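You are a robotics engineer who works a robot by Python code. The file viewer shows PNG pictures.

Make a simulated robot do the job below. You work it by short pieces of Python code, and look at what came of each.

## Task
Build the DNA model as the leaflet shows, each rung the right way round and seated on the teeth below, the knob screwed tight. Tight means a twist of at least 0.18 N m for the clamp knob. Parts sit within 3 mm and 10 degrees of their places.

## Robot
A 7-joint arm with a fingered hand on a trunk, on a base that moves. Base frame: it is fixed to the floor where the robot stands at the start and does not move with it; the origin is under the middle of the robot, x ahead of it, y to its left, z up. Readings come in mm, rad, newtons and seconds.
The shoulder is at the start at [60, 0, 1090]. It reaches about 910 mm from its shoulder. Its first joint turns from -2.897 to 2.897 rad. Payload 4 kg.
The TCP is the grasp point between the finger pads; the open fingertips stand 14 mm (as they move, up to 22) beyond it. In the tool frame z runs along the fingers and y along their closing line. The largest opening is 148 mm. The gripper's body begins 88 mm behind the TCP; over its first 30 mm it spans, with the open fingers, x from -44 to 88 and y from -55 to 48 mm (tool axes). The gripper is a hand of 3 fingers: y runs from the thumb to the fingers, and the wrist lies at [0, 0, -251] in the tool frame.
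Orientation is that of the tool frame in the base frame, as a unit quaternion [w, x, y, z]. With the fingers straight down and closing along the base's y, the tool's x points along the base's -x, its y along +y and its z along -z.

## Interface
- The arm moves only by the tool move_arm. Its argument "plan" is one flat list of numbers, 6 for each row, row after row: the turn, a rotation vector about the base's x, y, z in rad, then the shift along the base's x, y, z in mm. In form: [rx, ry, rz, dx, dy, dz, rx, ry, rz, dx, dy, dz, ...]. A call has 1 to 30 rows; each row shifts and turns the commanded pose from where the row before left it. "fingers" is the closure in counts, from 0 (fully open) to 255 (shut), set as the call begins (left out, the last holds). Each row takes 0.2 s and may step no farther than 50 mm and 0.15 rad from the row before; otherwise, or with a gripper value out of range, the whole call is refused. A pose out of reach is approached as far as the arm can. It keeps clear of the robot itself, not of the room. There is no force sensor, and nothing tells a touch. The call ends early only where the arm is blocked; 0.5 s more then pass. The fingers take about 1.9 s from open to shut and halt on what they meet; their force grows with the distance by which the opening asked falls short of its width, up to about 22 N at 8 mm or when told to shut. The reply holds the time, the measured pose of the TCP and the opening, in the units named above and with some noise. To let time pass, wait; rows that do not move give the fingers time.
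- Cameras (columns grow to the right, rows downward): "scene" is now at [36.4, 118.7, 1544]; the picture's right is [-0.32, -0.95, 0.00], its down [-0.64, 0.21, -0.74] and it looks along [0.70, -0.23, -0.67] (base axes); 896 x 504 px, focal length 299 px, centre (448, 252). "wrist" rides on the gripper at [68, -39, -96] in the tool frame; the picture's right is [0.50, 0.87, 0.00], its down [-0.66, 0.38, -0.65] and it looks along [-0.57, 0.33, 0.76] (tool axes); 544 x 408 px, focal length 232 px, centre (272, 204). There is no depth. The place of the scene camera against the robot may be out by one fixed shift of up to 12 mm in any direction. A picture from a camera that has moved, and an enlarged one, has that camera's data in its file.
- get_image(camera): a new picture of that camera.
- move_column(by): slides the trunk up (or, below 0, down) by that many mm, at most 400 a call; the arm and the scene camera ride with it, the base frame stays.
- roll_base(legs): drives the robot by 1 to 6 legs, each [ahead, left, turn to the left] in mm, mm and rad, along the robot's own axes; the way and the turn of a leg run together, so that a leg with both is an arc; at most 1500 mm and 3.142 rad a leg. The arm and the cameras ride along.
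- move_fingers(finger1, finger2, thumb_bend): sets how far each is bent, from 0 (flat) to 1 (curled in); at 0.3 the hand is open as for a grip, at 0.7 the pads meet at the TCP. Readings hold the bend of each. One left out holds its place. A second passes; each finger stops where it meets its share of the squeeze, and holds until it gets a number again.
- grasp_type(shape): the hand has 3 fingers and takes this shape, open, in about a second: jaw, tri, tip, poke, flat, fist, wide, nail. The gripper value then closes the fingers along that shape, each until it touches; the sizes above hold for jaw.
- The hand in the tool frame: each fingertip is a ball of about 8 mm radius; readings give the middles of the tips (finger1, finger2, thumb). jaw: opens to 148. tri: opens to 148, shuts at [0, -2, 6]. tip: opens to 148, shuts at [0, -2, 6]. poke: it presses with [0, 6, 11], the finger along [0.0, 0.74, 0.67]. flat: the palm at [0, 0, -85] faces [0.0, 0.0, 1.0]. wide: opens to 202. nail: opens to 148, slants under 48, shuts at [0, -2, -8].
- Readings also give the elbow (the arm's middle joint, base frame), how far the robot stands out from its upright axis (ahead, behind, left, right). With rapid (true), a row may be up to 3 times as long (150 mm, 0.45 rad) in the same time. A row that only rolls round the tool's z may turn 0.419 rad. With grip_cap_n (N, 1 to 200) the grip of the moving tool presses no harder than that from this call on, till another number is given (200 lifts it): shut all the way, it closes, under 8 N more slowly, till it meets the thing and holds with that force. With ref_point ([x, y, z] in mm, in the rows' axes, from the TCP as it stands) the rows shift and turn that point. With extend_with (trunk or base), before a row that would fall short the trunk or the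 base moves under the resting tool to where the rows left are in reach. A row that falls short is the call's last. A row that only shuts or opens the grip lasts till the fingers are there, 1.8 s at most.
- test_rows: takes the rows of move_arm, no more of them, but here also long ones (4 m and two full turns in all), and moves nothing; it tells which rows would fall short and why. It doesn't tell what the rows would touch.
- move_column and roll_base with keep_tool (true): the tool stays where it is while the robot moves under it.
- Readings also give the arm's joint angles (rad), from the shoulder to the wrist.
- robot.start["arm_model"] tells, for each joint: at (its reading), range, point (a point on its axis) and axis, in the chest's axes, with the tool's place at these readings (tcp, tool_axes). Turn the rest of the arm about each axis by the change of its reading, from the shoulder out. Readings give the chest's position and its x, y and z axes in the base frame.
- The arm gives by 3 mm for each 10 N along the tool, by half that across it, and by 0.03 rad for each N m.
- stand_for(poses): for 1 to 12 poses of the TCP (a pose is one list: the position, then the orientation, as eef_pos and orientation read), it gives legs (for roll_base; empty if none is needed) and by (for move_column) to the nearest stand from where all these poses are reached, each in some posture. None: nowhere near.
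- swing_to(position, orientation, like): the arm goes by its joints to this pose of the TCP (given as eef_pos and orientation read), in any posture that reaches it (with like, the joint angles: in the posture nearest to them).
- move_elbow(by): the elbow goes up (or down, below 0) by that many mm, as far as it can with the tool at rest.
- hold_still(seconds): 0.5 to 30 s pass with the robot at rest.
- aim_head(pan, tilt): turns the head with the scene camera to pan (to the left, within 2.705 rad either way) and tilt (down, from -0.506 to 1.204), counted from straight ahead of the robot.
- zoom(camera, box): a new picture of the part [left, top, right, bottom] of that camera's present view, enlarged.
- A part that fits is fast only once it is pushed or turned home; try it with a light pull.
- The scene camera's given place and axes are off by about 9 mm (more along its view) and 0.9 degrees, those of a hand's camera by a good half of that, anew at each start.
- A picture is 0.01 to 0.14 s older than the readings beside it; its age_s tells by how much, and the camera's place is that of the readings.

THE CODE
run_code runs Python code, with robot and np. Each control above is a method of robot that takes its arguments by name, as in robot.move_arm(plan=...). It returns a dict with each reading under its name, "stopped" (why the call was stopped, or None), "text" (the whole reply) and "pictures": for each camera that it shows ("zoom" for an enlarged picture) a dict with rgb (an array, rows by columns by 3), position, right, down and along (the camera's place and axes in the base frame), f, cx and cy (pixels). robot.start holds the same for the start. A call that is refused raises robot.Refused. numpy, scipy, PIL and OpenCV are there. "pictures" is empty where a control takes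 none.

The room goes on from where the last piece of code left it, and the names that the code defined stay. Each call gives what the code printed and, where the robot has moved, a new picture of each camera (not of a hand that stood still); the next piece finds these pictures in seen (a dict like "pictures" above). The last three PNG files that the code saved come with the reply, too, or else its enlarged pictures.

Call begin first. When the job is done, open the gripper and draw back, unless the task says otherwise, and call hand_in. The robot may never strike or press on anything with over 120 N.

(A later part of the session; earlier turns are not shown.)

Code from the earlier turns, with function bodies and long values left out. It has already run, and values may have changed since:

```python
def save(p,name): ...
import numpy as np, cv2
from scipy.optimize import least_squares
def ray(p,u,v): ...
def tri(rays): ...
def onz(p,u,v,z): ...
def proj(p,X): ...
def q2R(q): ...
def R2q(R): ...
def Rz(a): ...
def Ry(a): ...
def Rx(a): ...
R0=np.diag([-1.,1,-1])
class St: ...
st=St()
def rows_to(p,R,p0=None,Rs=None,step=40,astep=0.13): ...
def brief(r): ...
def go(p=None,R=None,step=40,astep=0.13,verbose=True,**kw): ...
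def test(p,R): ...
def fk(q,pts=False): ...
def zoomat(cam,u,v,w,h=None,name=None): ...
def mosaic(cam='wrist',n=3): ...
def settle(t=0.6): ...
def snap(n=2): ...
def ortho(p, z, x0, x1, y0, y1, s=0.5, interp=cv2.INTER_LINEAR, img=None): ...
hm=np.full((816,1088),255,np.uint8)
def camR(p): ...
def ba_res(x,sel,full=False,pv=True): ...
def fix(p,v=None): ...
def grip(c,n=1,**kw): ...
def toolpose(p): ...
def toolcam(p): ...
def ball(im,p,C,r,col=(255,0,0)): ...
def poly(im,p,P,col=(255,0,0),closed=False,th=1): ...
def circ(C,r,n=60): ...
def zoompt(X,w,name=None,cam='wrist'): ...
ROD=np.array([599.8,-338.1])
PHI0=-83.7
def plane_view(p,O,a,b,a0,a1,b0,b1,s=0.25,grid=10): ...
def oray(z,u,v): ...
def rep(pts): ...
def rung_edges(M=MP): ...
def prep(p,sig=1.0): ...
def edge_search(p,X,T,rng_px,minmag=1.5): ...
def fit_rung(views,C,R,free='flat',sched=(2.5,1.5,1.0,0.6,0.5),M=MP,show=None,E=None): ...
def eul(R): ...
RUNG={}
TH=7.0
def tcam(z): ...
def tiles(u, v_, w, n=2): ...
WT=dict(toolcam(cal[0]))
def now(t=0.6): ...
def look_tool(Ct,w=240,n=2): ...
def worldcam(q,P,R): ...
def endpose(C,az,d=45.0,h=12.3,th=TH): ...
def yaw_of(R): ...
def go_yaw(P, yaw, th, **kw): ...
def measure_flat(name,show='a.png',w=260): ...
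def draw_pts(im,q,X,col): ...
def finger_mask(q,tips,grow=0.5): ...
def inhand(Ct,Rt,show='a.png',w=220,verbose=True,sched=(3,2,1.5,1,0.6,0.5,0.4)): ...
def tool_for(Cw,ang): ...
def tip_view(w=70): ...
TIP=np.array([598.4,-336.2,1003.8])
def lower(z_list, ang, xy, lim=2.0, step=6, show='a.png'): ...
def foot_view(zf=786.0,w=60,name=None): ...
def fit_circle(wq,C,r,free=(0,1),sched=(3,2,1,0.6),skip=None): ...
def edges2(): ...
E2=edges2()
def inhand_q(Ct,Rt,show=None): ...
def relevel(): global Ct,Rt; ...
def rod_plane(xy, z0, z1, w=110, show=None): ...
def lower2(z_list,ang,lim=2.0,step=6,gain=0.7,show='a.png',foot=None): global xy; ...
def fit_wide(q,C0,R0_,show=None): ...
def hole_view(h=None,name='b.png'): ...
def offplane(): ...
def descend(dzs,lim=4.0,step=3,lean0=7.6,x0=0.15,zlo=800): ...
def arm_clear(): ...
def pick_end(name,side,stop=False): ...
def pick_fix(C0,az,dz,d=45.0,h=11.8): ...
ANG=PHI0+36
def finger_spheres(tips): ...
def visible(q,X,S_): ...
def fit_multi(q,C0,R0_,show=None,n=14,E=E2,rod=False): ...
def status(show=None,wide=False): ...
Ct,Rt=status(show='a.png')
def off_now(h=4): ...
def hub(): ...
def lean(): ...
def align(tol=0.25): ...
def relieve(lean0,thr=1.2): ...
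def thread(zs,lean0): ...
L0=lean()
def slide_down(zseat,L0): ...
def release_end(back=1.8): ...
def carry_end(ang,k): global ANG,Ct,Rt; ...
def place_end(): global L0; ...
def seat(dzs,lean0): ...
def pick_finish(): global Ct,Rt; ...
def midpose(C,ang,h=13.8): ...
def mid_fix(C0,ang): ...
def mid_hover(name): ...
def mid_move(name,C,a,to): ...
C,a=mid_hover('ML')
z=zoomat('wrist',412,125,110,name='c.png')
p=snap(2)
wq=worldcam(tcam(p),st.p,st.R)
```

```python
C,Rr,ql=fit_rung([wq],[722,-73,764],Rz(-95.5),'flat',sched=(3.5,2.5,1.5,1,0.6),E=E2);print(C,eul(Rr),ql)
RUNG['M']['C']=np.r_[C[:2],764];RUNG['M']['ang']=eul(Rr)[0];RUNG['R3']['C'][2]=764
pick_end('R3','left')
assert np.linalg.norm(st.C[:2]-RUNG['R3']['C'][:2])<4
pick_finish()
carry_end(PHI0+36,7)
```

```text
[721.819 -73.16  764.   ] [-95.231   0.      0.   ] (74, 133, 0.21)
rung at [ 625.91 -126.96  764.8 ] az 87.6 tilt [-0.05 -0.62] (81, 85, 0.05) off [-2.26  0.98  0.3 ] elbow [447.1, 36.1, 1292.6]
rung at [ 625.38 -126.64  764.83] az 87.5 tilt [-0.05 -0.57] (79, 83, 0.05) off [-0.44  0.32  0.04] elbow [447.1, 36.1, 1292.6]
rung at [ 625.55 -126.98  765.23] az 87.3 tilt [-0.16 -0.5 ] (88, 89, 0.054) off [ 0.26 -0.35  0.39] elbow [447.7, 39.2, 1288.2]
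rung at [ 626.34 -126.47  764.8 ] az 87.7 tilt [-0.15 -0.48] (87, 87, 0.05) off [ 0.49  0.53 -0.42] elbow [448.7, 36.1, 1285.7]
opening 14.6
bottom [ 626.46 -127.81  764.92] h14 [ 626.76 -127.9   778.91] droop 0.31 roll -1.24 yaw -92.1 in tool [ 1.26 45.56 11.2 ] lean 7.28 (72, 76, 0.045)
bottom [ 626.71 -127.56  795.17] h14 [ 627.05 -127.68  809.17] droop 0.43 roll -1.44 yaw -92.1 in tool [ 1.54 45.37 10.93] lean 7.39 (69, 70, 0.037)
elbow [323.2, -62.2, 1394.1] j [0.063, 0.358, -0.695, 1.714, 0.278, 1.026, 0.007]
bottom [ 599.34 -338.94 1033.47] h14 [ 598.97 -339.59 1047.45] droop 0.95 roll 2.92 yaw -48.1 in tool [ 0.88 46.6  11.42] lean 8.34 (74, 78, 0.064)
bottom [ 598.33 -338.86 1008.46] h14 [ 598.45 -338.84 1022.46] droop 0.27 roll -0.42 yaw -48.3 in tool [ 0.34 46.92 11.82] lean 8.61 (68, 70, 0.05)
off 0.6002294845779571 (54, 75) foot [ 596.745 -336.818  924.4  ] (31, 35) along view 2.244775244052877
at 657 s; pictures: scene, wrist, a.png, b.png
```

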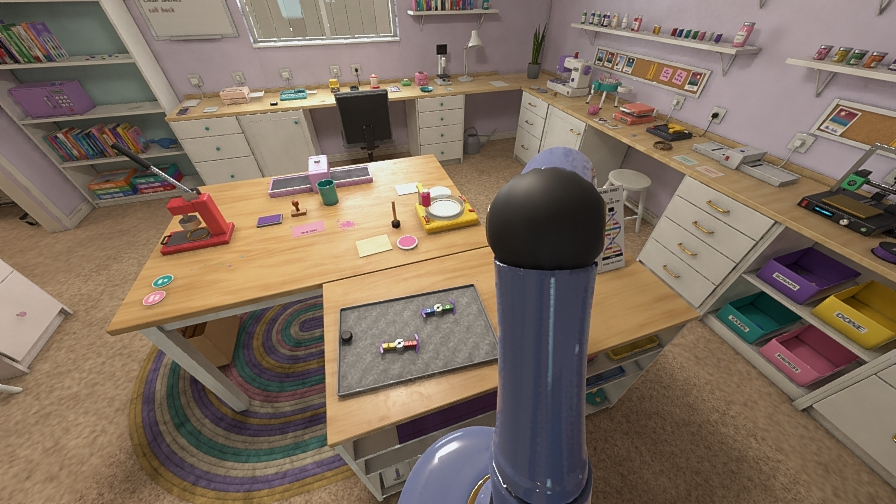

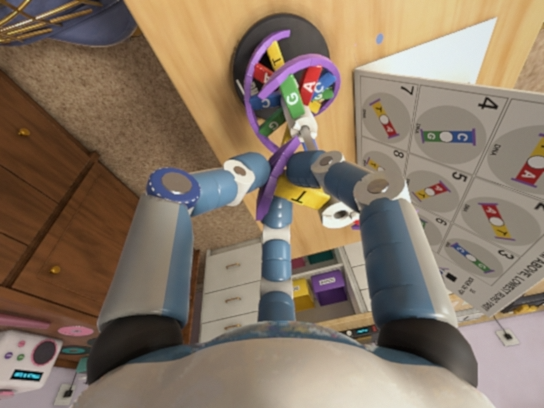

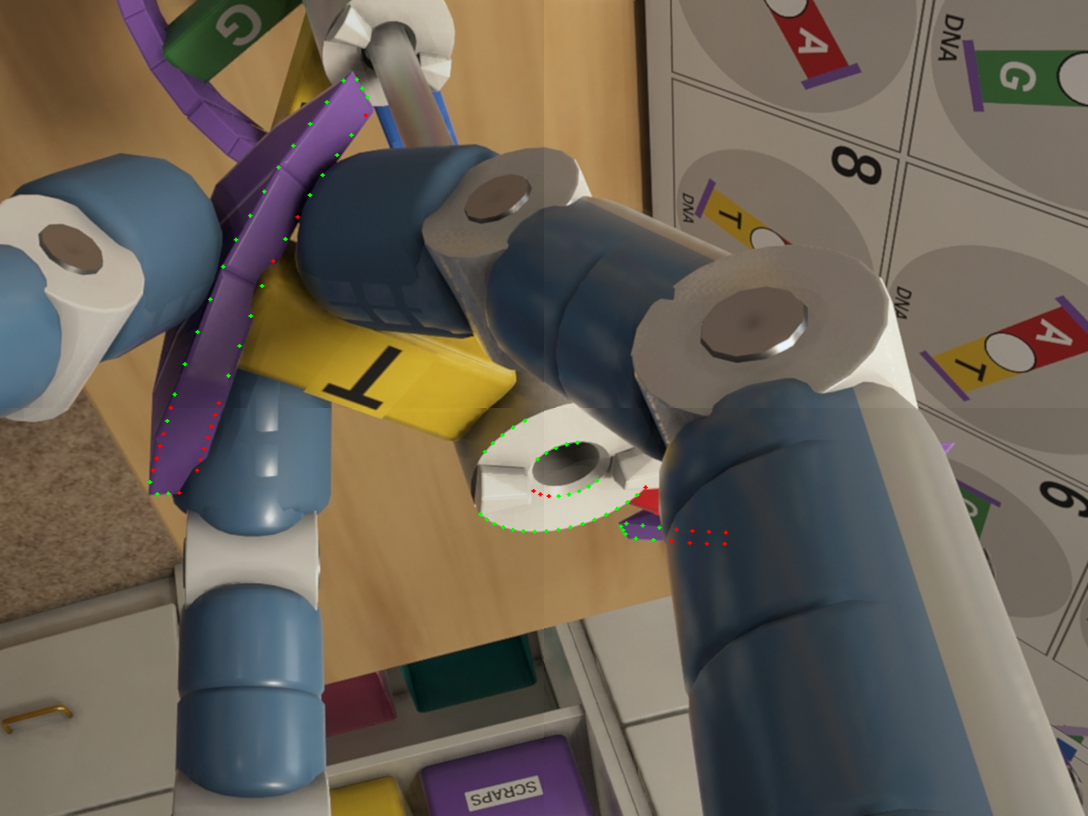

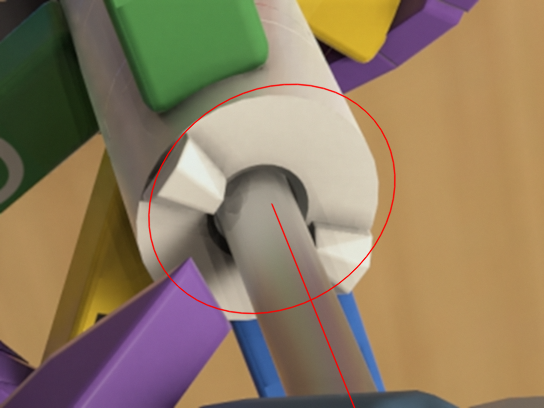

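```python
def rod_off(xy,z0,z1,show=None):
    N_=40;zs=np.linspace(z0,z1,N_);A=(np.c_[np.full(N_,xy[0]),np.full(N_,xy[1]),zs]-st.p)@st.R
    uv=proj(WT,A[[0,-1]]);c=uv.mean(0);w=max(70,abs(uv[1]-uv[0])[1]*1.6)
    q=tcam(tiles(c[0],c[1],w,2));q['mask']=finger_mask(q,st.tips,grow=0.3)
    ax=st.R[2];n0=np.cross(ax,A[0]-q['position']);n0/=np.linalg.norm(n0);rr=3.97;best=None
    sc=q['f']/((A[N_//2]-q['position'])@q['along'])
    for x0 in (0,-1,1,-2,2):
        x=np.array([x0],float)
        for mm in (1.2,0.7,0.4):
            obs=[(s_,)+edge_search(q,A+n0*(x[0]+s_*rr),np.tile(ax,(N_,1)),max(2,mm*sc)) for s_ in (-1,1)]
            def res(x): return np.concatenate([(((proj(q,A+n0*(x[0]+s_*rr))-qq)*n).sum(1)/sc)[ok] for s_,qq,n,ok in obs]+[[1e-3*x[0]]])
            x=least_squares(res,x,loss='cauchy',f_scale=0.15).x
        e=res(x)[:-1];k=int((abs(e)<0.2).sum())
        if best is None or k>best[0]: best=(k,len(e),x[0])
    if show:
        im=q['rgb'].copy()
        for s_ in(-1,1): draw_pts(im,q,A+n0*(best[2]+s_*rr),(0,255,0))
        save({'rgb':im},show)
    return n0,A[0]+n0*best[2],best[:2]
def off_now(h=4,show=None):
    C,Rr=st.track;b=st.p+st.R@C
    if TIP[2]-b[2]>52: n,o,ql=rod_off(b[:2],b[2]+33,b[2]+min(TIP[2]-b[2]-13,60),show)
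    else:
        z1=min(b[2]-50,TIP[2]-14);z0=max(st.stack+4,z1-50)
        if z1-z0<4: n,o,ql=np.cross(st.R[2],C-WT['position']),C,(0,0);n=n/np.linalg.norm(n)
        else: n,o,ql=rod_off(b[:2],z0,z1,show)
    st.n=st.R@n
    return ((C+Rr@[0,0,h]-o)@n if ql[0] else 0.0),ql
def relieve(lean0,thr=1.2):
    pts=[(0,0.7),(0,-0.7),(0.7,0),(-0.7,0),(0.6,1.2),(-0.6,1.2),(-1.2,0),(-0.6,-1.2),(0.6,-1.2),(1.2,0),(0,0)];k=0;P0=st.p.copy();tried=0
    for it in range(14):
        drag=lean0-lean()
        if drag<thr: return True
        d,ql=off_now();n=st.n*[1,1,0];v=np.array([-n[1],n[0],0]);v*=np.sign(v@(st.R@WT['along']))
        if abs(d)>0.35 and ql[0]>25 and tried<3 and it%2==0: mv=-n*np.clip(d*1.2,-0.9,0.9);P0=P0+mv;tried+=1
        elif k<len(pts): mv=P0+n*pts[k][0]+v*pts[k][1]*st.vsign-st.p;k+=1
        else: break
        print('   drag %.1f off %.2f move'%(drag,d),ql,mv.round(2));go(st.p+mv,step=0.7,verbose=False);status(show='a.png')
    return lean0-lean()<thr
st.stack=923.0
d,ql=off_now(show='b.png');f,fq=fit_circle(foot_view(st.stack),np.r_[596.7,-337.5,st.stack],13,skip=ANG)
n=st.n*[1,1,0];v=np.array([-n[1],n[0],0]);print('off',d,ql,'foot',f,fq,'along view',(f-hub())@v,(f-hub())@n)
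st.fix=-n*d+v*0.7*((f-hub())@v)
print(place_end())
```

```text
off 1.115164892692844 (71, 71) foot [ 596.849 -337.595  923.   ] (33, 34) along view 1.4581269571894637 -1.2978336274178461
bottom [ 597.55 -337.67 1008.46] h14 [ 597.7  -337.64 1022.46] droop 0.32 roll -0.54 yaw -47.7 in tool [ 0.94 46.99 11.82] lean 8.65 (68, 71, 0.045)
   off 0.86 (72, 73)
bottom [ 596.69 -337.77 1008.47] h14 [ 596.86 -337.74 1022.46] droop 0.38 roll -0.57 yaw -47.7 in tool [ 0.96 46.99 11.81] lean 8.71 (70, 72, 0.054)
   off 0.79 (72, 73)
bottom [ 595.92 -337.94 1008.41] h14 [ 596.09 -337.91 1022.41] droop 0.37 roll -0.59 yaw -47.7 in tool [ 0.93 47.02 11.87] lean 8.70 (69, 70, 0.047)
   off -0.91 (76, 79)
bottom [ 596.73 -338.05 1008.75] h14 [ 596.78 -337.91 1022.75] droop -0.29 roll -0.53 yaw -47.9 in tool [ 0.68 47.03 11.54] lean 8.05 (71, 72, 0.047)
   off 0.35 (71, 72)
bottom [ 596.39 -338.09 1008.75] h14 [ 596.44 -337.95 1022.75] droop -0.30 roll -0.54 yaw -47.9 in tool [ 0.69 47.03 11.54] lean 8.04 (72, 72, 0.047)
bottom [ 596.39 -337.97 1003.88] h14 [ 596.45 -337.83 1017.88] droop -0.27 roll -0.55 yaw -47.9 in tool [ 0.77 46.96 11.45] lean 8.07 (72, 73, 0.045)
bottom [ 596.4  -338.01 1001.27] h14 [ 596.44 -337.88 1015.27] droop -0.28 roll -0.46 yaw -47.9 in tool [ 0.73 46.98 11.48] lean 8.06 (73, 73, 0.05)
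bottom [ 596.58 -337.96 1000.66] h14 [ 596.47 -337.65 1014.66] droop -1.24 roll -0.52 yaw -47.8 in tool [ 0.89 46.96 10.61] lean 7.11 (74, 76, 0.053)
bottom [ 596.77 -338.14 1000.19] h14 [ 596.27 -337.41 1014.16] droop -3.61 roll -0.51 yaw -47.7 in tool [ 0.86 46.92  8.71] lean 4.75 (75, 75, 0.053)
   drag 3.3 off 0.37 move (59, 60) [-0.44 -0.06  0.  ]
bottom [ 596.35 -338.16 1000.23] h14 [ 595.86 -337.41 1014.2 ] droop -3.61 roll -0.57 yaw -47.7 in tool [ 0.92 46.91  8.67] lean 4.75 (76, 76, 0.044)
   drag 3.3 off 0.36 move (60, 60) [-0.1   0.69  0.  ]
bottom [ 595.82 -337.49  998.04] h14 [ 595.79 -337.19 1012.03] droop -1.03 roll -0.75 yaw -47.9 in tool [ 0.68 46.95 10.88] lean 7.32 (76, 76, 0.041)
bottom [ 596.02 -337.33  994.83] h14 [ 595.94 -337.04 1008.83] droop -1.08 roll -0.57 yaw -47.6 in tool [ 0.89 46.95 10.84] lean 7.26 (71, 72, 0.045)
bottom [ 596.17 -337.21  989.56] h14 [ 596.15 -336.96 1003.55] droop -0.78 roll -0.62 yaw -47.5 in tool [ 1.1  47.   11.09] lean 7.56 (73, 75, 0.041)
bottom [ 596.3  -337.27  987.6 ] h14 [ 596.37 -337.03 1001.6 ] droop -0.52 roll -0.88 yaw -47.5 in tool [ 1.23 47.17 11.31] lean 7.82 (72, 72, 0.046)
bottom [ 596.18 -337.12  986.42] h14 [ 596.22 -336.95 1000.42] droop -0.40 roll -0.60 yaw -47.6 in tool [ 1.17 47.02 11.16] lean 7.94 (70, 71, 0.047)
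bottom [ 596.13 -337.32  984.09] h14 [ 596.18 -337.17  998.09] droop -0.28 roll -0.56 yaw -47.7 in tool [ 0.99 47.13 11.4 ] lean 8.06 (70, 72, 0.043)
bottom [ 596.11 -337.43  979.79] h14 [ 596.17 -337.27  993.78] droop -0.31 roll -0.64 yaw -47.8 in tool [ 0.92 47.19 11.42] lean 8.03 (64, 65, 0.042)
bottom [ 596.37 -337.24  973.77] h14 [ 596.41 -337.08  987.77] droop -0.36 roll -0.60 yaw -47.4 in tool [ 1.23 47.21 11.43] lean 7.97 (58, 58, 0.049)
bottom [ 596.32 -337.44  962.91] h14 [ 596.2  -337.24  976.91] droop -0.91 roll -0.18 yaw -47.5 in tool [ 0.96 47.21 11.31] lean 7.43 (56, 57, 0.055)
bottom [ 596.44 -337.72  951.55] h14 [ 596.3  -337.56  965.55] droop -0.87 roll -0.01 yaw -47.5 in tool [ 0.82 47.47 11.59] lean 7.48 (54, 55, 0.058)
bottom [ 595.97 -337.69  940.86] h14 [ 596.01 -337.55  954.86] droop -0.33 roll -0.51 yaw -48.1 in tool [ 0.61 47.28 11.49] lean 8.01 (52, 54, 0.058)
bottom [ 596.71 -337.03  929.01] h14 [ 596.58 -336.59  943.  ] droop -1.66 roll -0.84 yaw -46.9 in tool [ 1.66 47.11 10.43] lean 6.68 (60, 62, 0.044)
   drag 1.4 off -0.18 move (69, 70) [-0.1   0.69  0.  ]
bottom [ 596.25 -338.04  928.01] h14 [ 596.08 -337.54  942.  ] droop -1.94 roll -0.88 yaw -47.0 in tool [ 0.28 47.9  11.59] lean 6.40 (54, 55, 0.045)
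   drag 1.6 off -0.31 move (70, 72) [ 0.2  -1.39  0.  ]
bottom [ 596.71 -337.85  928.34] h14 [ 596.73 -337.59  942.34] droop -0.71 roll -0.77 yaw -47.0 in tool [ 1.5  47.27 11.12] lean 7.62 (60, 62, 0.055)
bottom [ 596.76 -338.08  925.81] h14 [ 596.63 -337.73  939.81] droop -1.43 roll -0.59 yaw -47.1 in tool [ 1.33 47.35 10.82] lean 6.92 (53, 56, 0.06)
bottom [ 596.98 -337.6   924.6 ] h14 [ 596.9  -337.18  938.6 ] droop -1.50 roll -0.92 yaw -46.6 in tool [ 1.89 47.17 10.49] lean 6.84 (66, 66, 0.046)
bottom [ 597.03 -337.49  923.68] h14 [ 596.81 -337.06  937.67] droop -1.90 roll -0.57 yaw -46.3 in tool [ 1.9  47.06 10.19] lean 6.44 (65, 67, 0.05)
contact
True
at 688 s; pictures: scene, wrist, b.png, a.png
```

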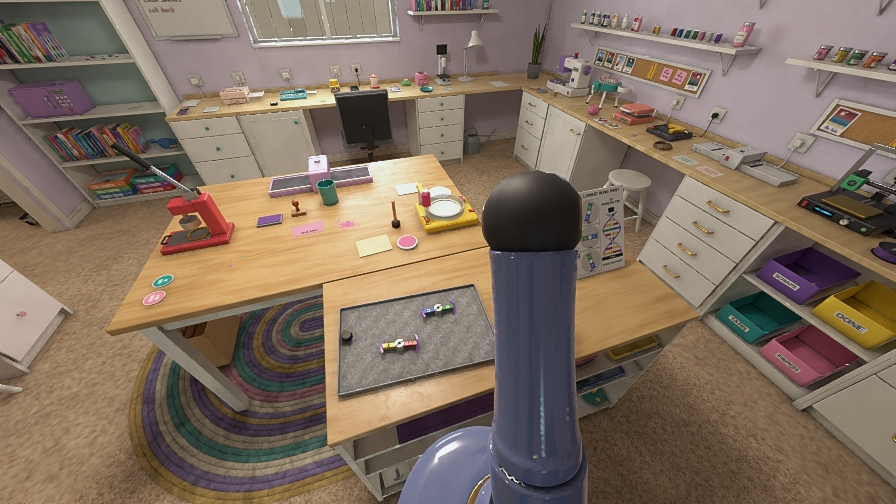

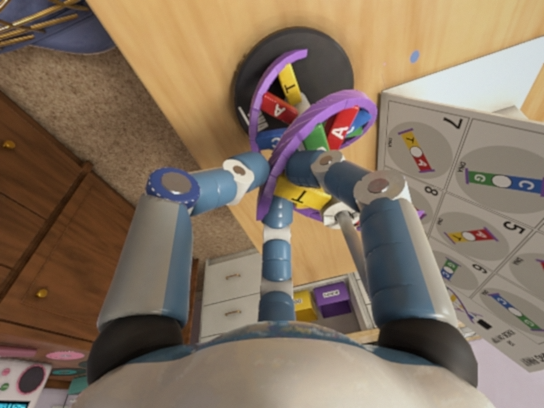

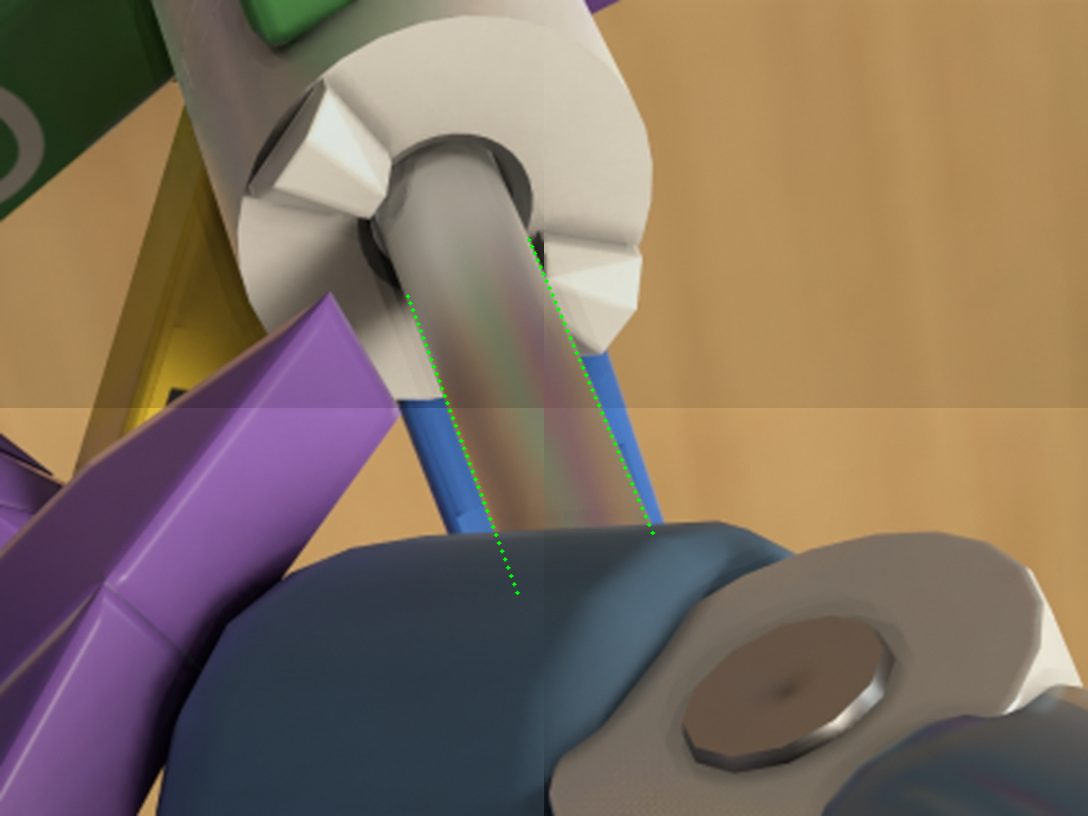

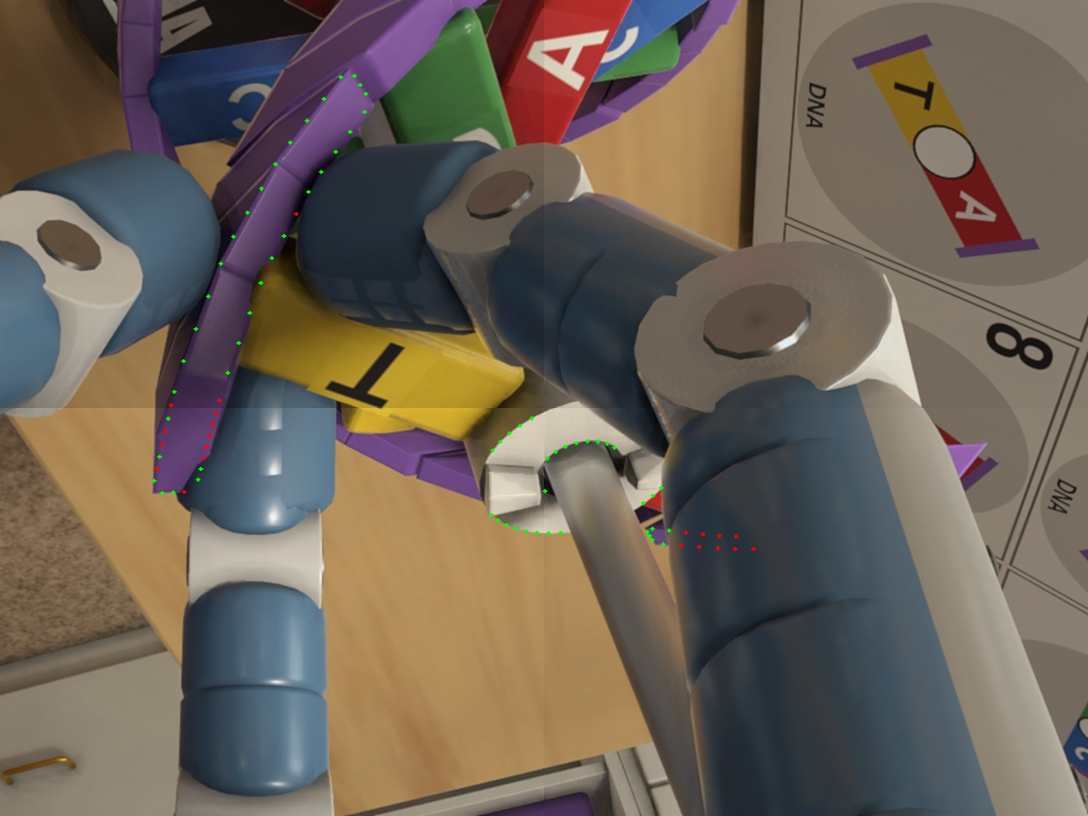

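```python
go(st.p+[0,0,-1.2],verbose=False);status()
release_end();st.rod_up=0
go([580,-150,1050],Rz(yaw_of(st.R))@Rx(TH)@R0,verbose=False)
pick_end('ML','left')
z=zoompt(np.r_[ROD,875],130,name='b.png',cam='scene')
```

```text
bottom [ 596.94 -337.6   922.17] h14 [ 596.79 -337.28  936.16] droop -1.33 roll -0.46 yaw -46.7 in tool [ 1.74 47.17 10.53] lean 7.01 (64, 65, 0.05)
bottom [ 596.67 -337.07  922.83] h14 [ 596.81 -337.21  936.83] droop 0.81 roll -0.05 yaw -46.7 in tool [ 1.83 46.96 11.64] lean 9.14 (75, 77, 0.043)
rung at [638.93  68.75 767.02] az 77.1 tilt [-0.44 -0.87] (76, 82, 0.049) off [-0.15  1.95  3.02] elbow [416.7, 148.1, 1257.4]
at 700 s; pictures: scene, wrist, a.png, b.png
```

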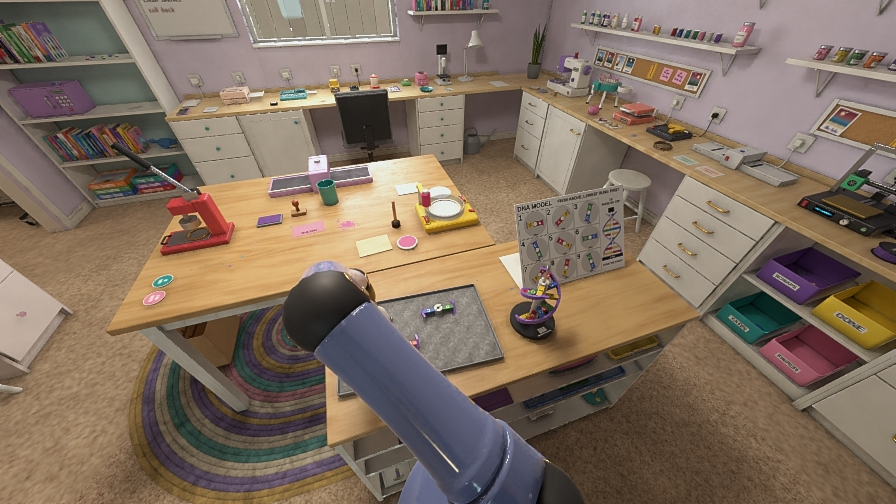

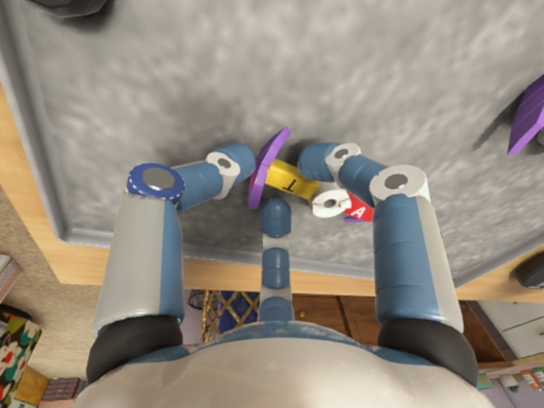

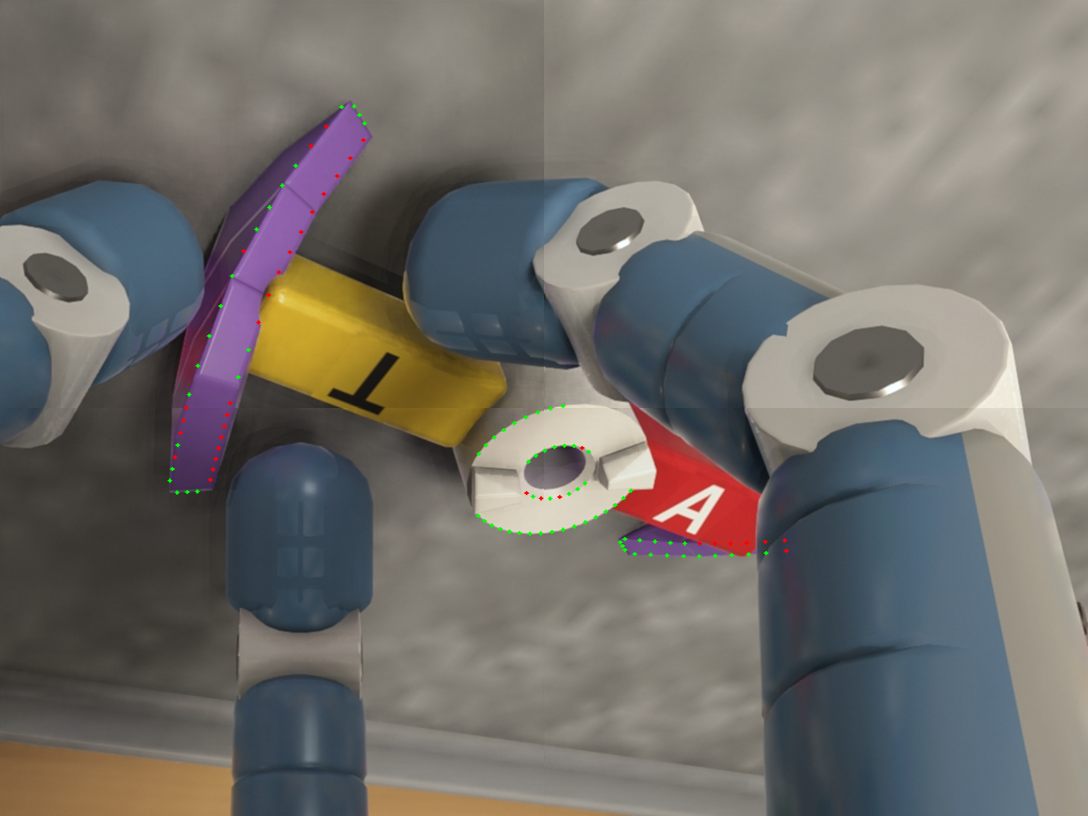

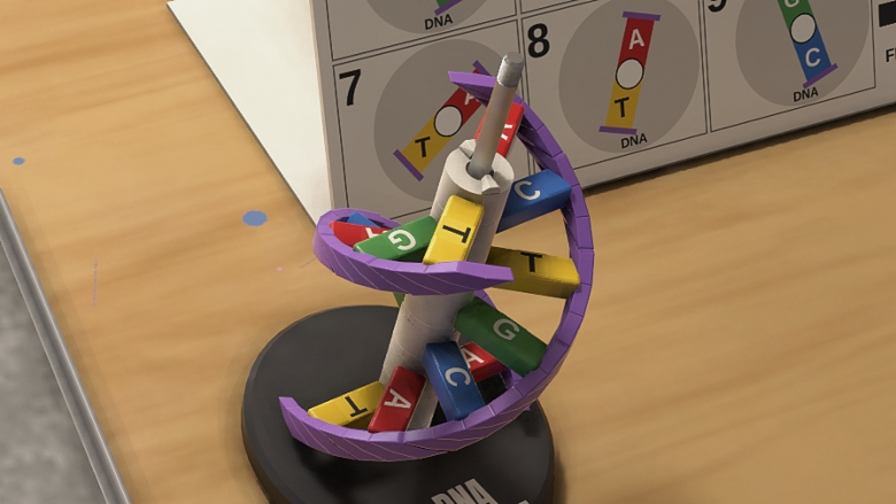

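```python
def carry_end2(ang,stack,hh):
    global Ct,Rt,ANG
    ANG=ang;st.stack=stack
    go(np.r_[st.p[:2]*0.7+np.array([600,0])*0.3,950],verbose=False)
    if st.last['elbow'][2]<1300: r=robot.move_elbow(by=200);st.last=r
    P,R=tool_for([597.5,-337.8,TIP[2]+hh],ang)
    go_yaw([580,-130,1065],yaw_of(R),8.0,verbose=False)
    t=test(P,R);assert t.startswith('every'),t
    go(P,R,step=30,verbose=False);Ct,Rt=status()
    P,R=tool_for([597.5,-337.8,TIP[2]+hh],ang);go(P,R,step=8,verbose=False);Ct,Rt=status(show='a.png')
    for i in range(2):
        d,ql=off_now(show='b.png');n=st.n*[1,1,0];v=np.array([-n[1],n[0],0]);fv=foot_view(st.stack,w=70)
        f,fq=max([fit_circle(fv,np.r_[(hub()-n*d+v*k)[:2],st.stack],13,skip=ang,sched=(1.5,1,0.6)) for k in (-2,0,2)],key=lambda a:a[1][0])
        print('off',d,ql,'foot',f,fq,'along view',(f-hub())@v,(f-hub())@n)
        mv=-n*d+v*0.75*((f-hub())@v)*(fq[0]>25)
        if np.linalg.norm(mv)<0.4: break
        go(st.p+mv,verbose=False);status()
    st.fix=np.zeros(3)
pick_finish()
carry_end2(PHI0+72,945.3,25)
```

```text
rung at [637.9   68.99 766.62] az 76.8 tilt [-0.43 -0.84] (79, 81, 0.049) off [-0.8   0.18 -0.4 ] elbow [415.9, 149.9, 1255.3]
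rung at [637.93  68.49 765.97] az 77.0 tilt [-0.52 -0.75] (87, 89, 0.059) off [-0.12 -0.46 -0.66] elbow [416.6, 149.5, 1252.9]
rung at [638.92  68.24 765.83] az 77.2 tilt [-0.5  -0.75] (86, 89, 0.052) off [ 0.84 -0.21 -0.13] elbow [417.3, 151.9, 1250.1]
rung at [637.93  68.17 765.84] az 76.8 tilt [-0.48 -0.7 ] (87, 87, 0.049) off [-0.73 -0.13 -0.13] elbow [417.9, 152.5, 1249.9]
opening 16.0
bottom [639.68  67.67 767.54] h14 [639.58  67.5  781.53] droop 0.76 roll 0.23 yaw -104.5 in tool [ 0.8  45.51  9.3 ] lean 7.73 (62, 66, 0.073)
bottom [638.69  66.81 796.55] h14 [638.69  66.59 810.55] droop 0.86 roll -0.23 yaw -104.5 in tool [ 0.14 46.47 10.42] lean 7.85 (75, 78, 0.046)
bottom [ 598.92 -338.81 1028.73] h14 [ 598.71 -339.15 1042.73] droop -0.54 roll 1.56 yaw -12.2 in tool [-0.97 47.87 10.68] lean 7.25 (74, 75, 0.038)
bottom [ 597.27 -337.27 1029.07] h14 [ 597.33 -337.17 1043.07] droop 0.16 roll -0.46 yaw -11.4 in tool [-0.39 47.64 10.36] lean 7.43 (77, 80, 0.043)
off 0.18966469663726343 (60, 62) foot [ 596.261 -336.984  945.3  ] (33, 36) along view 0.921498709555853 -0.5031239754901705
bottom [ 596.96 -337.21 1028.77] h14 [ 596.99 -337.17 1042.77] droop 0.06 roll -0.19 yaw -11.4 in tool [-0.67 47.93 10.71] lean 7.32 (75, 77, 0.041)
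off 0.29751377566738874 (59, 61) foot [ 595.75  -336.799  945.3  ] (33, 36) along view 1.1520782670466918 -0.5563186353497154
bottom [ 595.86 -335.98 1028.26] h14 [ 596.2  -335.8  1042.25] droop 1.21 roll -0.99 yaw -10.6 in tool [ 0.3  47.74 11.18] lean 8.47 (80, 83, 0.049)
at 718 s; pictures: scene, wrist, a.png, b.png
```

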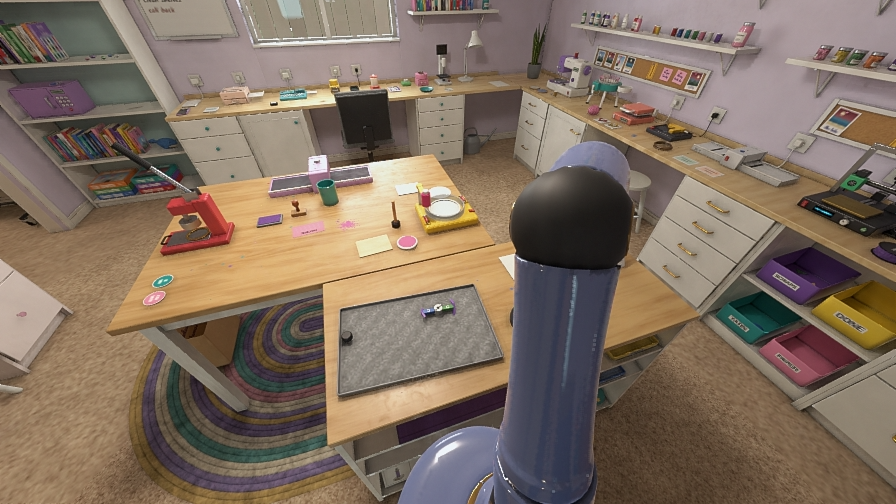

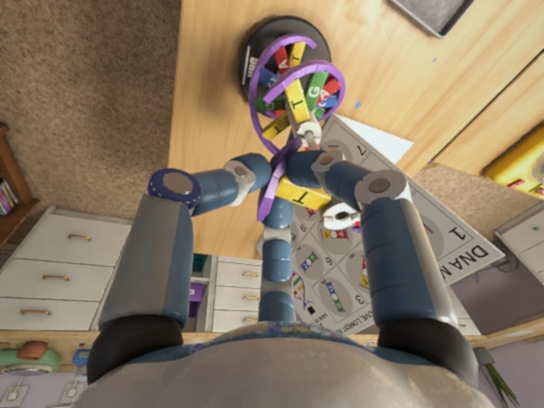

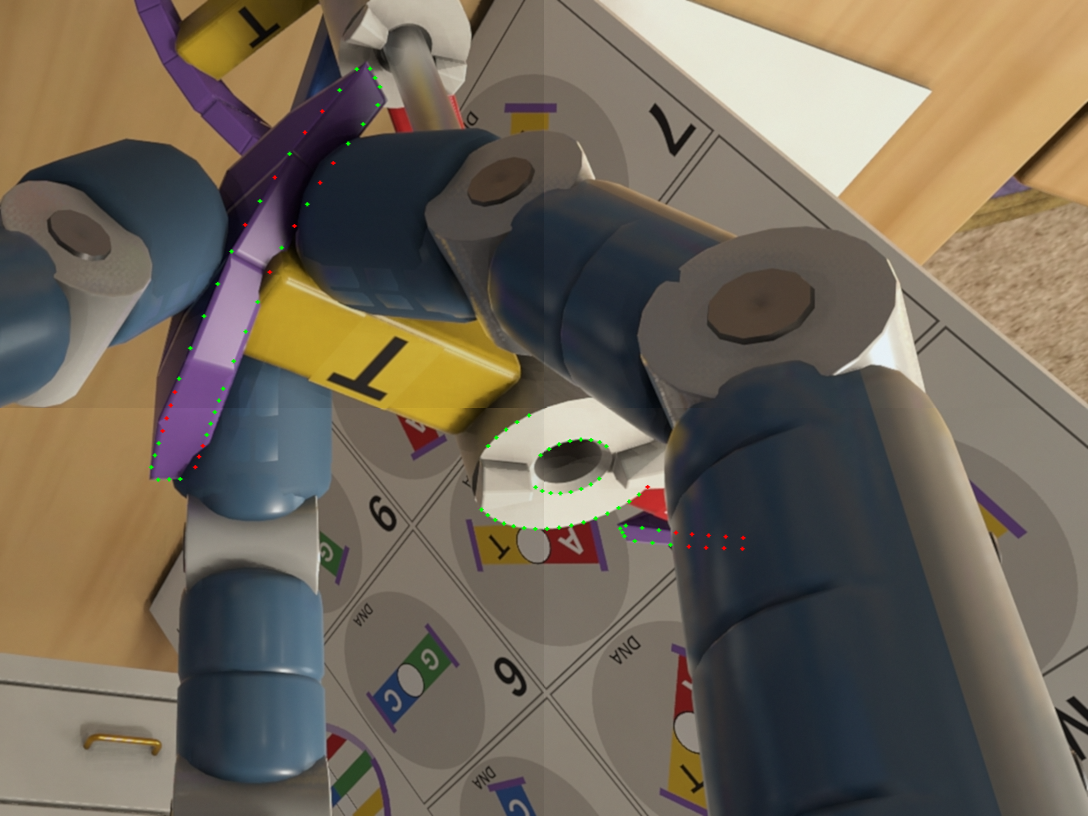

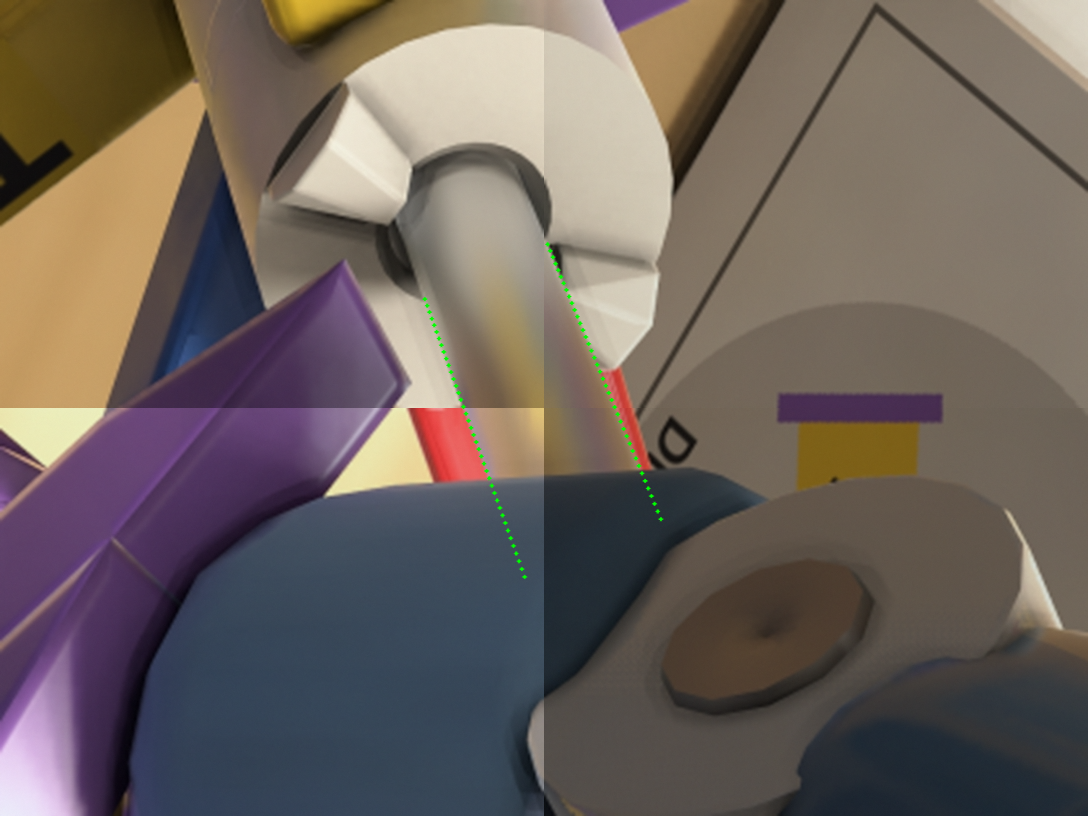

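```python
Ct,Rt=status()
P,R=tool_for([596.4,-337.1,TIP[2]+4],ANG);go(P,R,step=6,verbose=False);Ct,Rt=status()
print(hub())
def place_end2():
    global L0
    L0=lean();T=TIP[2]
    if not thread([T,T-2.5,T-4,T-5.5,T-9,T-14,T-16,T-17.5,T-19.5,T-24],L0): return False
    if not slide_down(st.stack,L0): return False
    return seat([1.5,1.2,1.2,1.2,1.2],L0)
e=np.r_[[596.4,-337.1]-hub()[:2],0]
if np.linalg.norm(e)>0.5: go(st.p+e,verbose=False);status()
print(place_end2())
```

```text
bottom [ 595.66 -335.82 1028.42] h14 [ 596.04 -335.6  1042.41] droop 1.37 roll -1.18 yaw -10.6 in tool [ 0.47 47.57 11.  ] lean 8.63 (77, 80, 0.043)
bottom [ 596.57 -337.41 1007.46] h14 [ 596.55 -337.51 1021.46] droop 0.02 roll 0.39 yaw -11.9 in tool [ 0.1  47.75 11.37] lean 8.64 (81, 84, 0.048)
[ 596.569 -337.414 1007.459]
bottom [ 596.29 -337.21 1004.03] h14 [ 596.33 -337.26 1018.03] droop 0.20 roll 0.18 yaw -11.9 in tool [ 0.3  47.52 11.1 ] lean 8.83 (80, 82, 0.04)
bottom [ 596.93 -337.85 1002.08] h14 [ 596.56 -337.87 1016.08] droop -1.49 roll 0.39 yaw -12.3 in tool [-0.26 47.97 10.38] lean 7.15 (85, 86, 0.045)
   drag 1.5 off 0.00 move (0, 0) [-0.5   0.49  0.  ]
bottom [ 596.36 -337.27 1002.17] h14 [ 595.99 -337.3  1016.16] droop -1.46 roll 0.43 yaw -12.4 in tool [-0.19 47.9  10.29] lean 7.18 (82, 83, 0.04)
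   drag 1.5 off 0.00 move (0, 0) [ 1.01 -0.97  0.  ]
bottom [ 597.45 -338.36 1002.1 ] h14 [ 597.06 -338.38 1016.1 ] droop -1.54 roll 0.40 yaw -12.3 in tool [-0.28 47.98 10.37] lean 7.10 (82, 84, 0.046)
   drag 1.5 off 0.00 move (0, 0) [-0.02  0.99  0.  ]
bottom [ 597.1  -337.13 1001.85] h14 [ 596.92 -337.2  1015.85] droop -0.67 roll 0.43 yaw -12.5 in tool [-0.12 47.78 10.59] lean 7.95 (80, 85, 0.05)
bottom [ 597.37 -336.9  1001.86] h14 [ 596.59 -336.88 1015.84] droop -3.13 roll 0.62 yaw -12.3 in tool [ 0.13 47.72  8.51] lean 5.51 (81, 85, 0.038)
   drag 3.1 off 0.00 move (0, 0) [-0.51  0.48  0.  ]
bottom [ 596.55 -336.7   999.58] h14 [ 596.41 -336.79 1013.58] droop -0.48 roll 0.49 yaw -12.4 in tool [-0.19 47.76 10.81] lean 8.14 (78, 82, 0.043)
bottom [ 596.6  -336.66  998.39] h14 [ 596.42 -336.75 1012.39] droop -0.64 roll 0.53 yaw -12.4 in tool [-0.15 47.78 10.72] lean 7.98 (78, 81, 0.045)
bottom [ 596.38 -336.67  994.12] h14 [ 596.41 -336.82 1008.12] droop 0.22 roll 0.58 yaw -12.4 in tool [-0.22 47.67 11.39] lean 8.83 (81, 81, 0.044)
bottom [ 596.54 -336.69  990.29] h14 [ 596.38 -336.81 1004.29] droop -0.55 roll 0.61 yaw -12.3 in tool [-0.21 47.72 10.9 ] lean 8.07 (79, 81, 0.046)
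bottom [ 596.55 -336.61  988.15] h14 [ 596.32 -336.69 1002.15] droop -0.85 roll 0.52 yaw -12.4 in tool [-0.11 47.69 10.55] lean 7.77 (79, 84, 0.049)
bottom [ 596.58 -336.75  985.67] h14 [ 596.49 -336.88  999.67] droop -0.25 roll 0.60 yaw -12.4 in tool [-0.27 47.79 11.2 ] lean 8.37 (81, 82, 0.041)
bottom [ 596.57 -336.65  984.52] h14 [ 596.46 -336.74  998.52] droop -0.35 roll 0.44 yaw -12.3 in tool [-0.13 47.78 10.97] lean 8.27 (76, 84, 0.035)
bottom [ 596.39 -336.57  979.66] h14 [ 596.35 -336.69  993.65] droop -0.06 roll 0.49 yaw -12.3 in tool [-0.1  47.64 11.09] lean 8.56 (71, 76, 0.039)
bottom [ 596.45 -336.46  973.34] h14 [ 596.46 -336.62  987.34] droop 0.18 roll 0.62 yaw -12.1 in tool [-0.01 47.69 11.42] lean 8.80 (63, 66, 0.041)
bottom [ 596.53 -336.54  963.28] h14 [ 596.36 -336.64  977.28] droop -0.60 roll 0.52 yaw -12.2 in tool [-0.05 47.68 10.79] lean 8.02 (62, 65, 0.039)
bottom [ 596.64 -336.66  950.28] h14 [ 596.44 -336.75  964.28] droop -0.76 roll 0.53 yaw -12.2 in tool [-0.15 47.78 10.82] lean 7.87 (62, 66, 0.036)
bottom [ 596.69 -336.72  947.8 ] h14 [ 596.48 -336.81  961.79] droop -0.79 roll 0.53 yaw -12.2 in tool [-0.2  47.83 10.83] lean 7.84 (63, 66, 0.039)
bottom [ 596.62 -336.8   946.15] h14 [ 596.45 -336.92  960.15] droop -0.56 roll 0.65 yaw -12.3 in tool [-0.32 47.8  10.97] lean 8.06 (60, 63, 0.037)
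bottom [ 596.41 -336.64  944.95] h14 [ 596.24 -336.78  958.95] droop -0.58 roll 0.74 yaw -12.1 in tool [-0.22 47.56 10.94] lean 8.04 (55, 59, 0.039)
bottom [ 596.77 -336.81  945.47] h14 [ 596.16 -336.93  959.45] droop -2.38 roll 0.99 yaw -12.2 in tool [-0.38 47.77  9.25] lean 6.25 (58, 63, 0.042)
contact
True
at 748 s; pictures: scene, wrist, a.png
```

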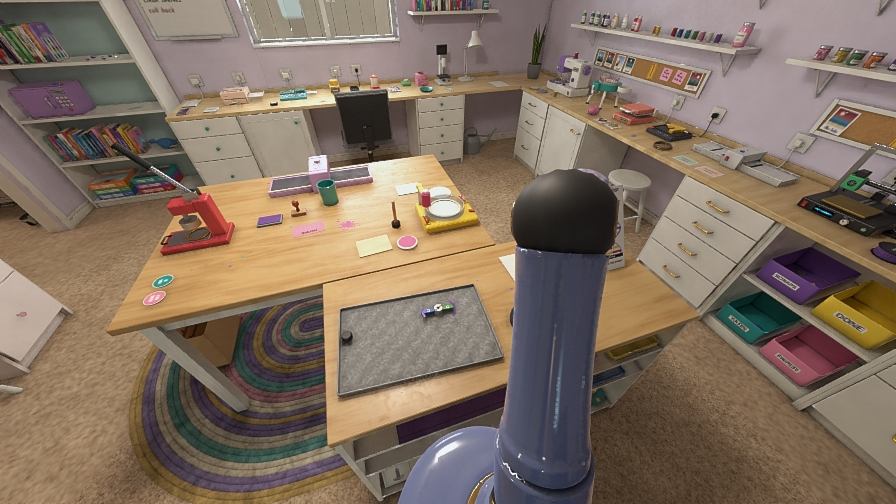

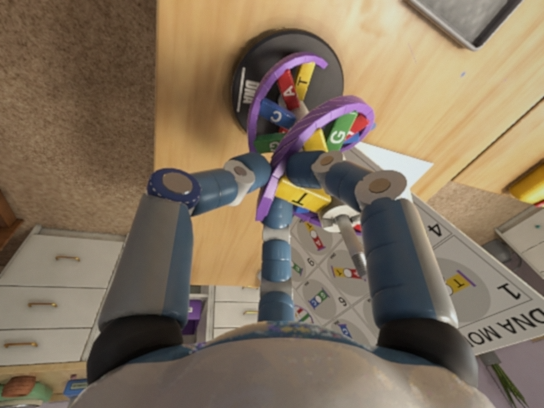

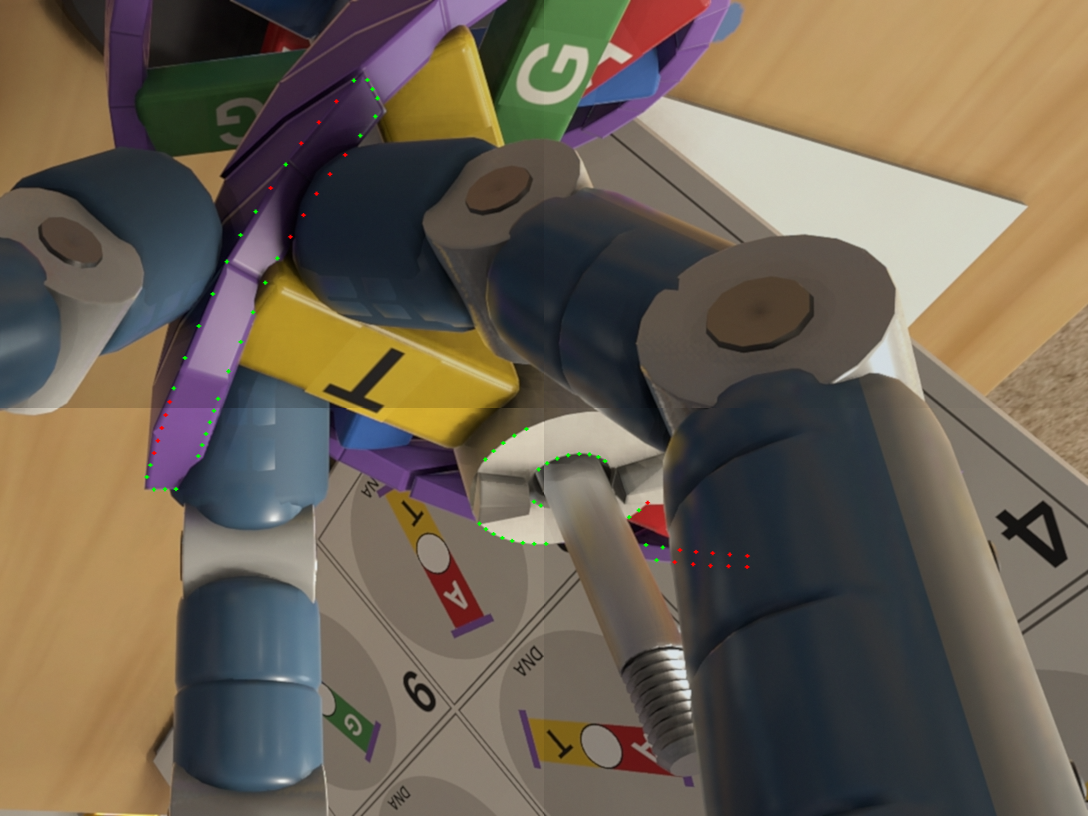

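```python
release_end();st.rod_up=0
go([580,-150,1050],Rz(yaw_of(st.R))@Rx(TH)@R0,verbose=False)
pick_end('M','left')
z=zoompt(np.r_[ROD,885],140,name='c.png',cam='scene')
assert np.linalg.norm(st.C[:2]-RUNG['M']['C'][:2])<4
pick_finish()
carry_end2(PHI0+108,967.5,45)
```

```text
bottom [ 596.56 -336.76  945.76] h14 [ 596.67 -336.82  959.76] droop 0.48 roll 0.17 yaw -12.3 in tool [-0.18 48.02 10.8 ] lean 9.10 (76, 80, 0.036)
rung at [722.42 -72.27 767.13] az 84.5 tilt [-0.3  -0.55] (78, 81, 0.05) off [0.78 0.87 2.63] elbow [473.3, 83.6, 1214.1]
rung at [722.7  -72.34 767.67] az 84.3 tilt [-0.26 -0.57] (78, 80, 0.043) off [ 0.46 -0.09  0.53] elbow [473.3, 83.6, 1214.1]
rung at [722.21 -72.42 766.77] az 84.6 tilt [-0.36 -0.52] (85, 87, 0.048) off [-0.71 -0.06 -0.9 ] elbow [473.2, 83.4, 1212.5]
rung at [722.4  -73.02 766.69] az 84.4 tilt [-0.36 -0.41] (85, 88, 0.047) off [ 0.33 -0.61 -0.07] elbow [473.3, 87.4, 1211.8]
opening 16.1
bottom [722.37 -73.6  767.74] h14 [722.01 -73.48 781.74] droop -0.34 roll 1.53 yaw -95.4 in tool [-0.1  45.94  9.95] lean 6.64 (70, 71, 0.054)
bottom [721.97 -73.41 797.33] h14 [721.66 -73.57 811.33] droop 0.79 roll 1.20 yaw -96.2 in tool [-0.45 46.01 10.38] lean 7.74 (74, 74, 0.034)
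bottom [ 598.44 -337.6  1047.78] h14 [ 598.55 -337.07 1061.77] droop 1.33 roll -1.80 yaw 24.5 in tool [-0.21 47.12 11.57] lean 9.08 (83, 83, 0.047)
bottom [ 597.65 -337.67 1049.  ] h14 [ 597.53 -337.74 1063.  ] droop -0.58 roll 0.03 yaw 24.5 in tool [-0.16 47.21 11.38] lean 8.50 (76, 81, 0.045)
off -1.3051189552415858 (80, 80) foot [ 596.19  -336.221  967.5  ] (36, 37) along view 1.6491155133980246 1.2337969288010684
bottom [ 596.77 -336.24 1048.93] h14 [ 596.6  -336.29 1062.93] droop -0.71 roll -0.09 yaw 24.5 in tool [-0.22 47.29 11.46] lean 8.38 (74, 80, 0.036)
off 0.00841445475661813 (77, 78) foot [ 596.801 -336.286  967.5  ] (35, 36) along view -0.03792786632451932 -0.04043277079864418
at 778 s; pictures: scene, wrist, c.png, a.png, b.png
```

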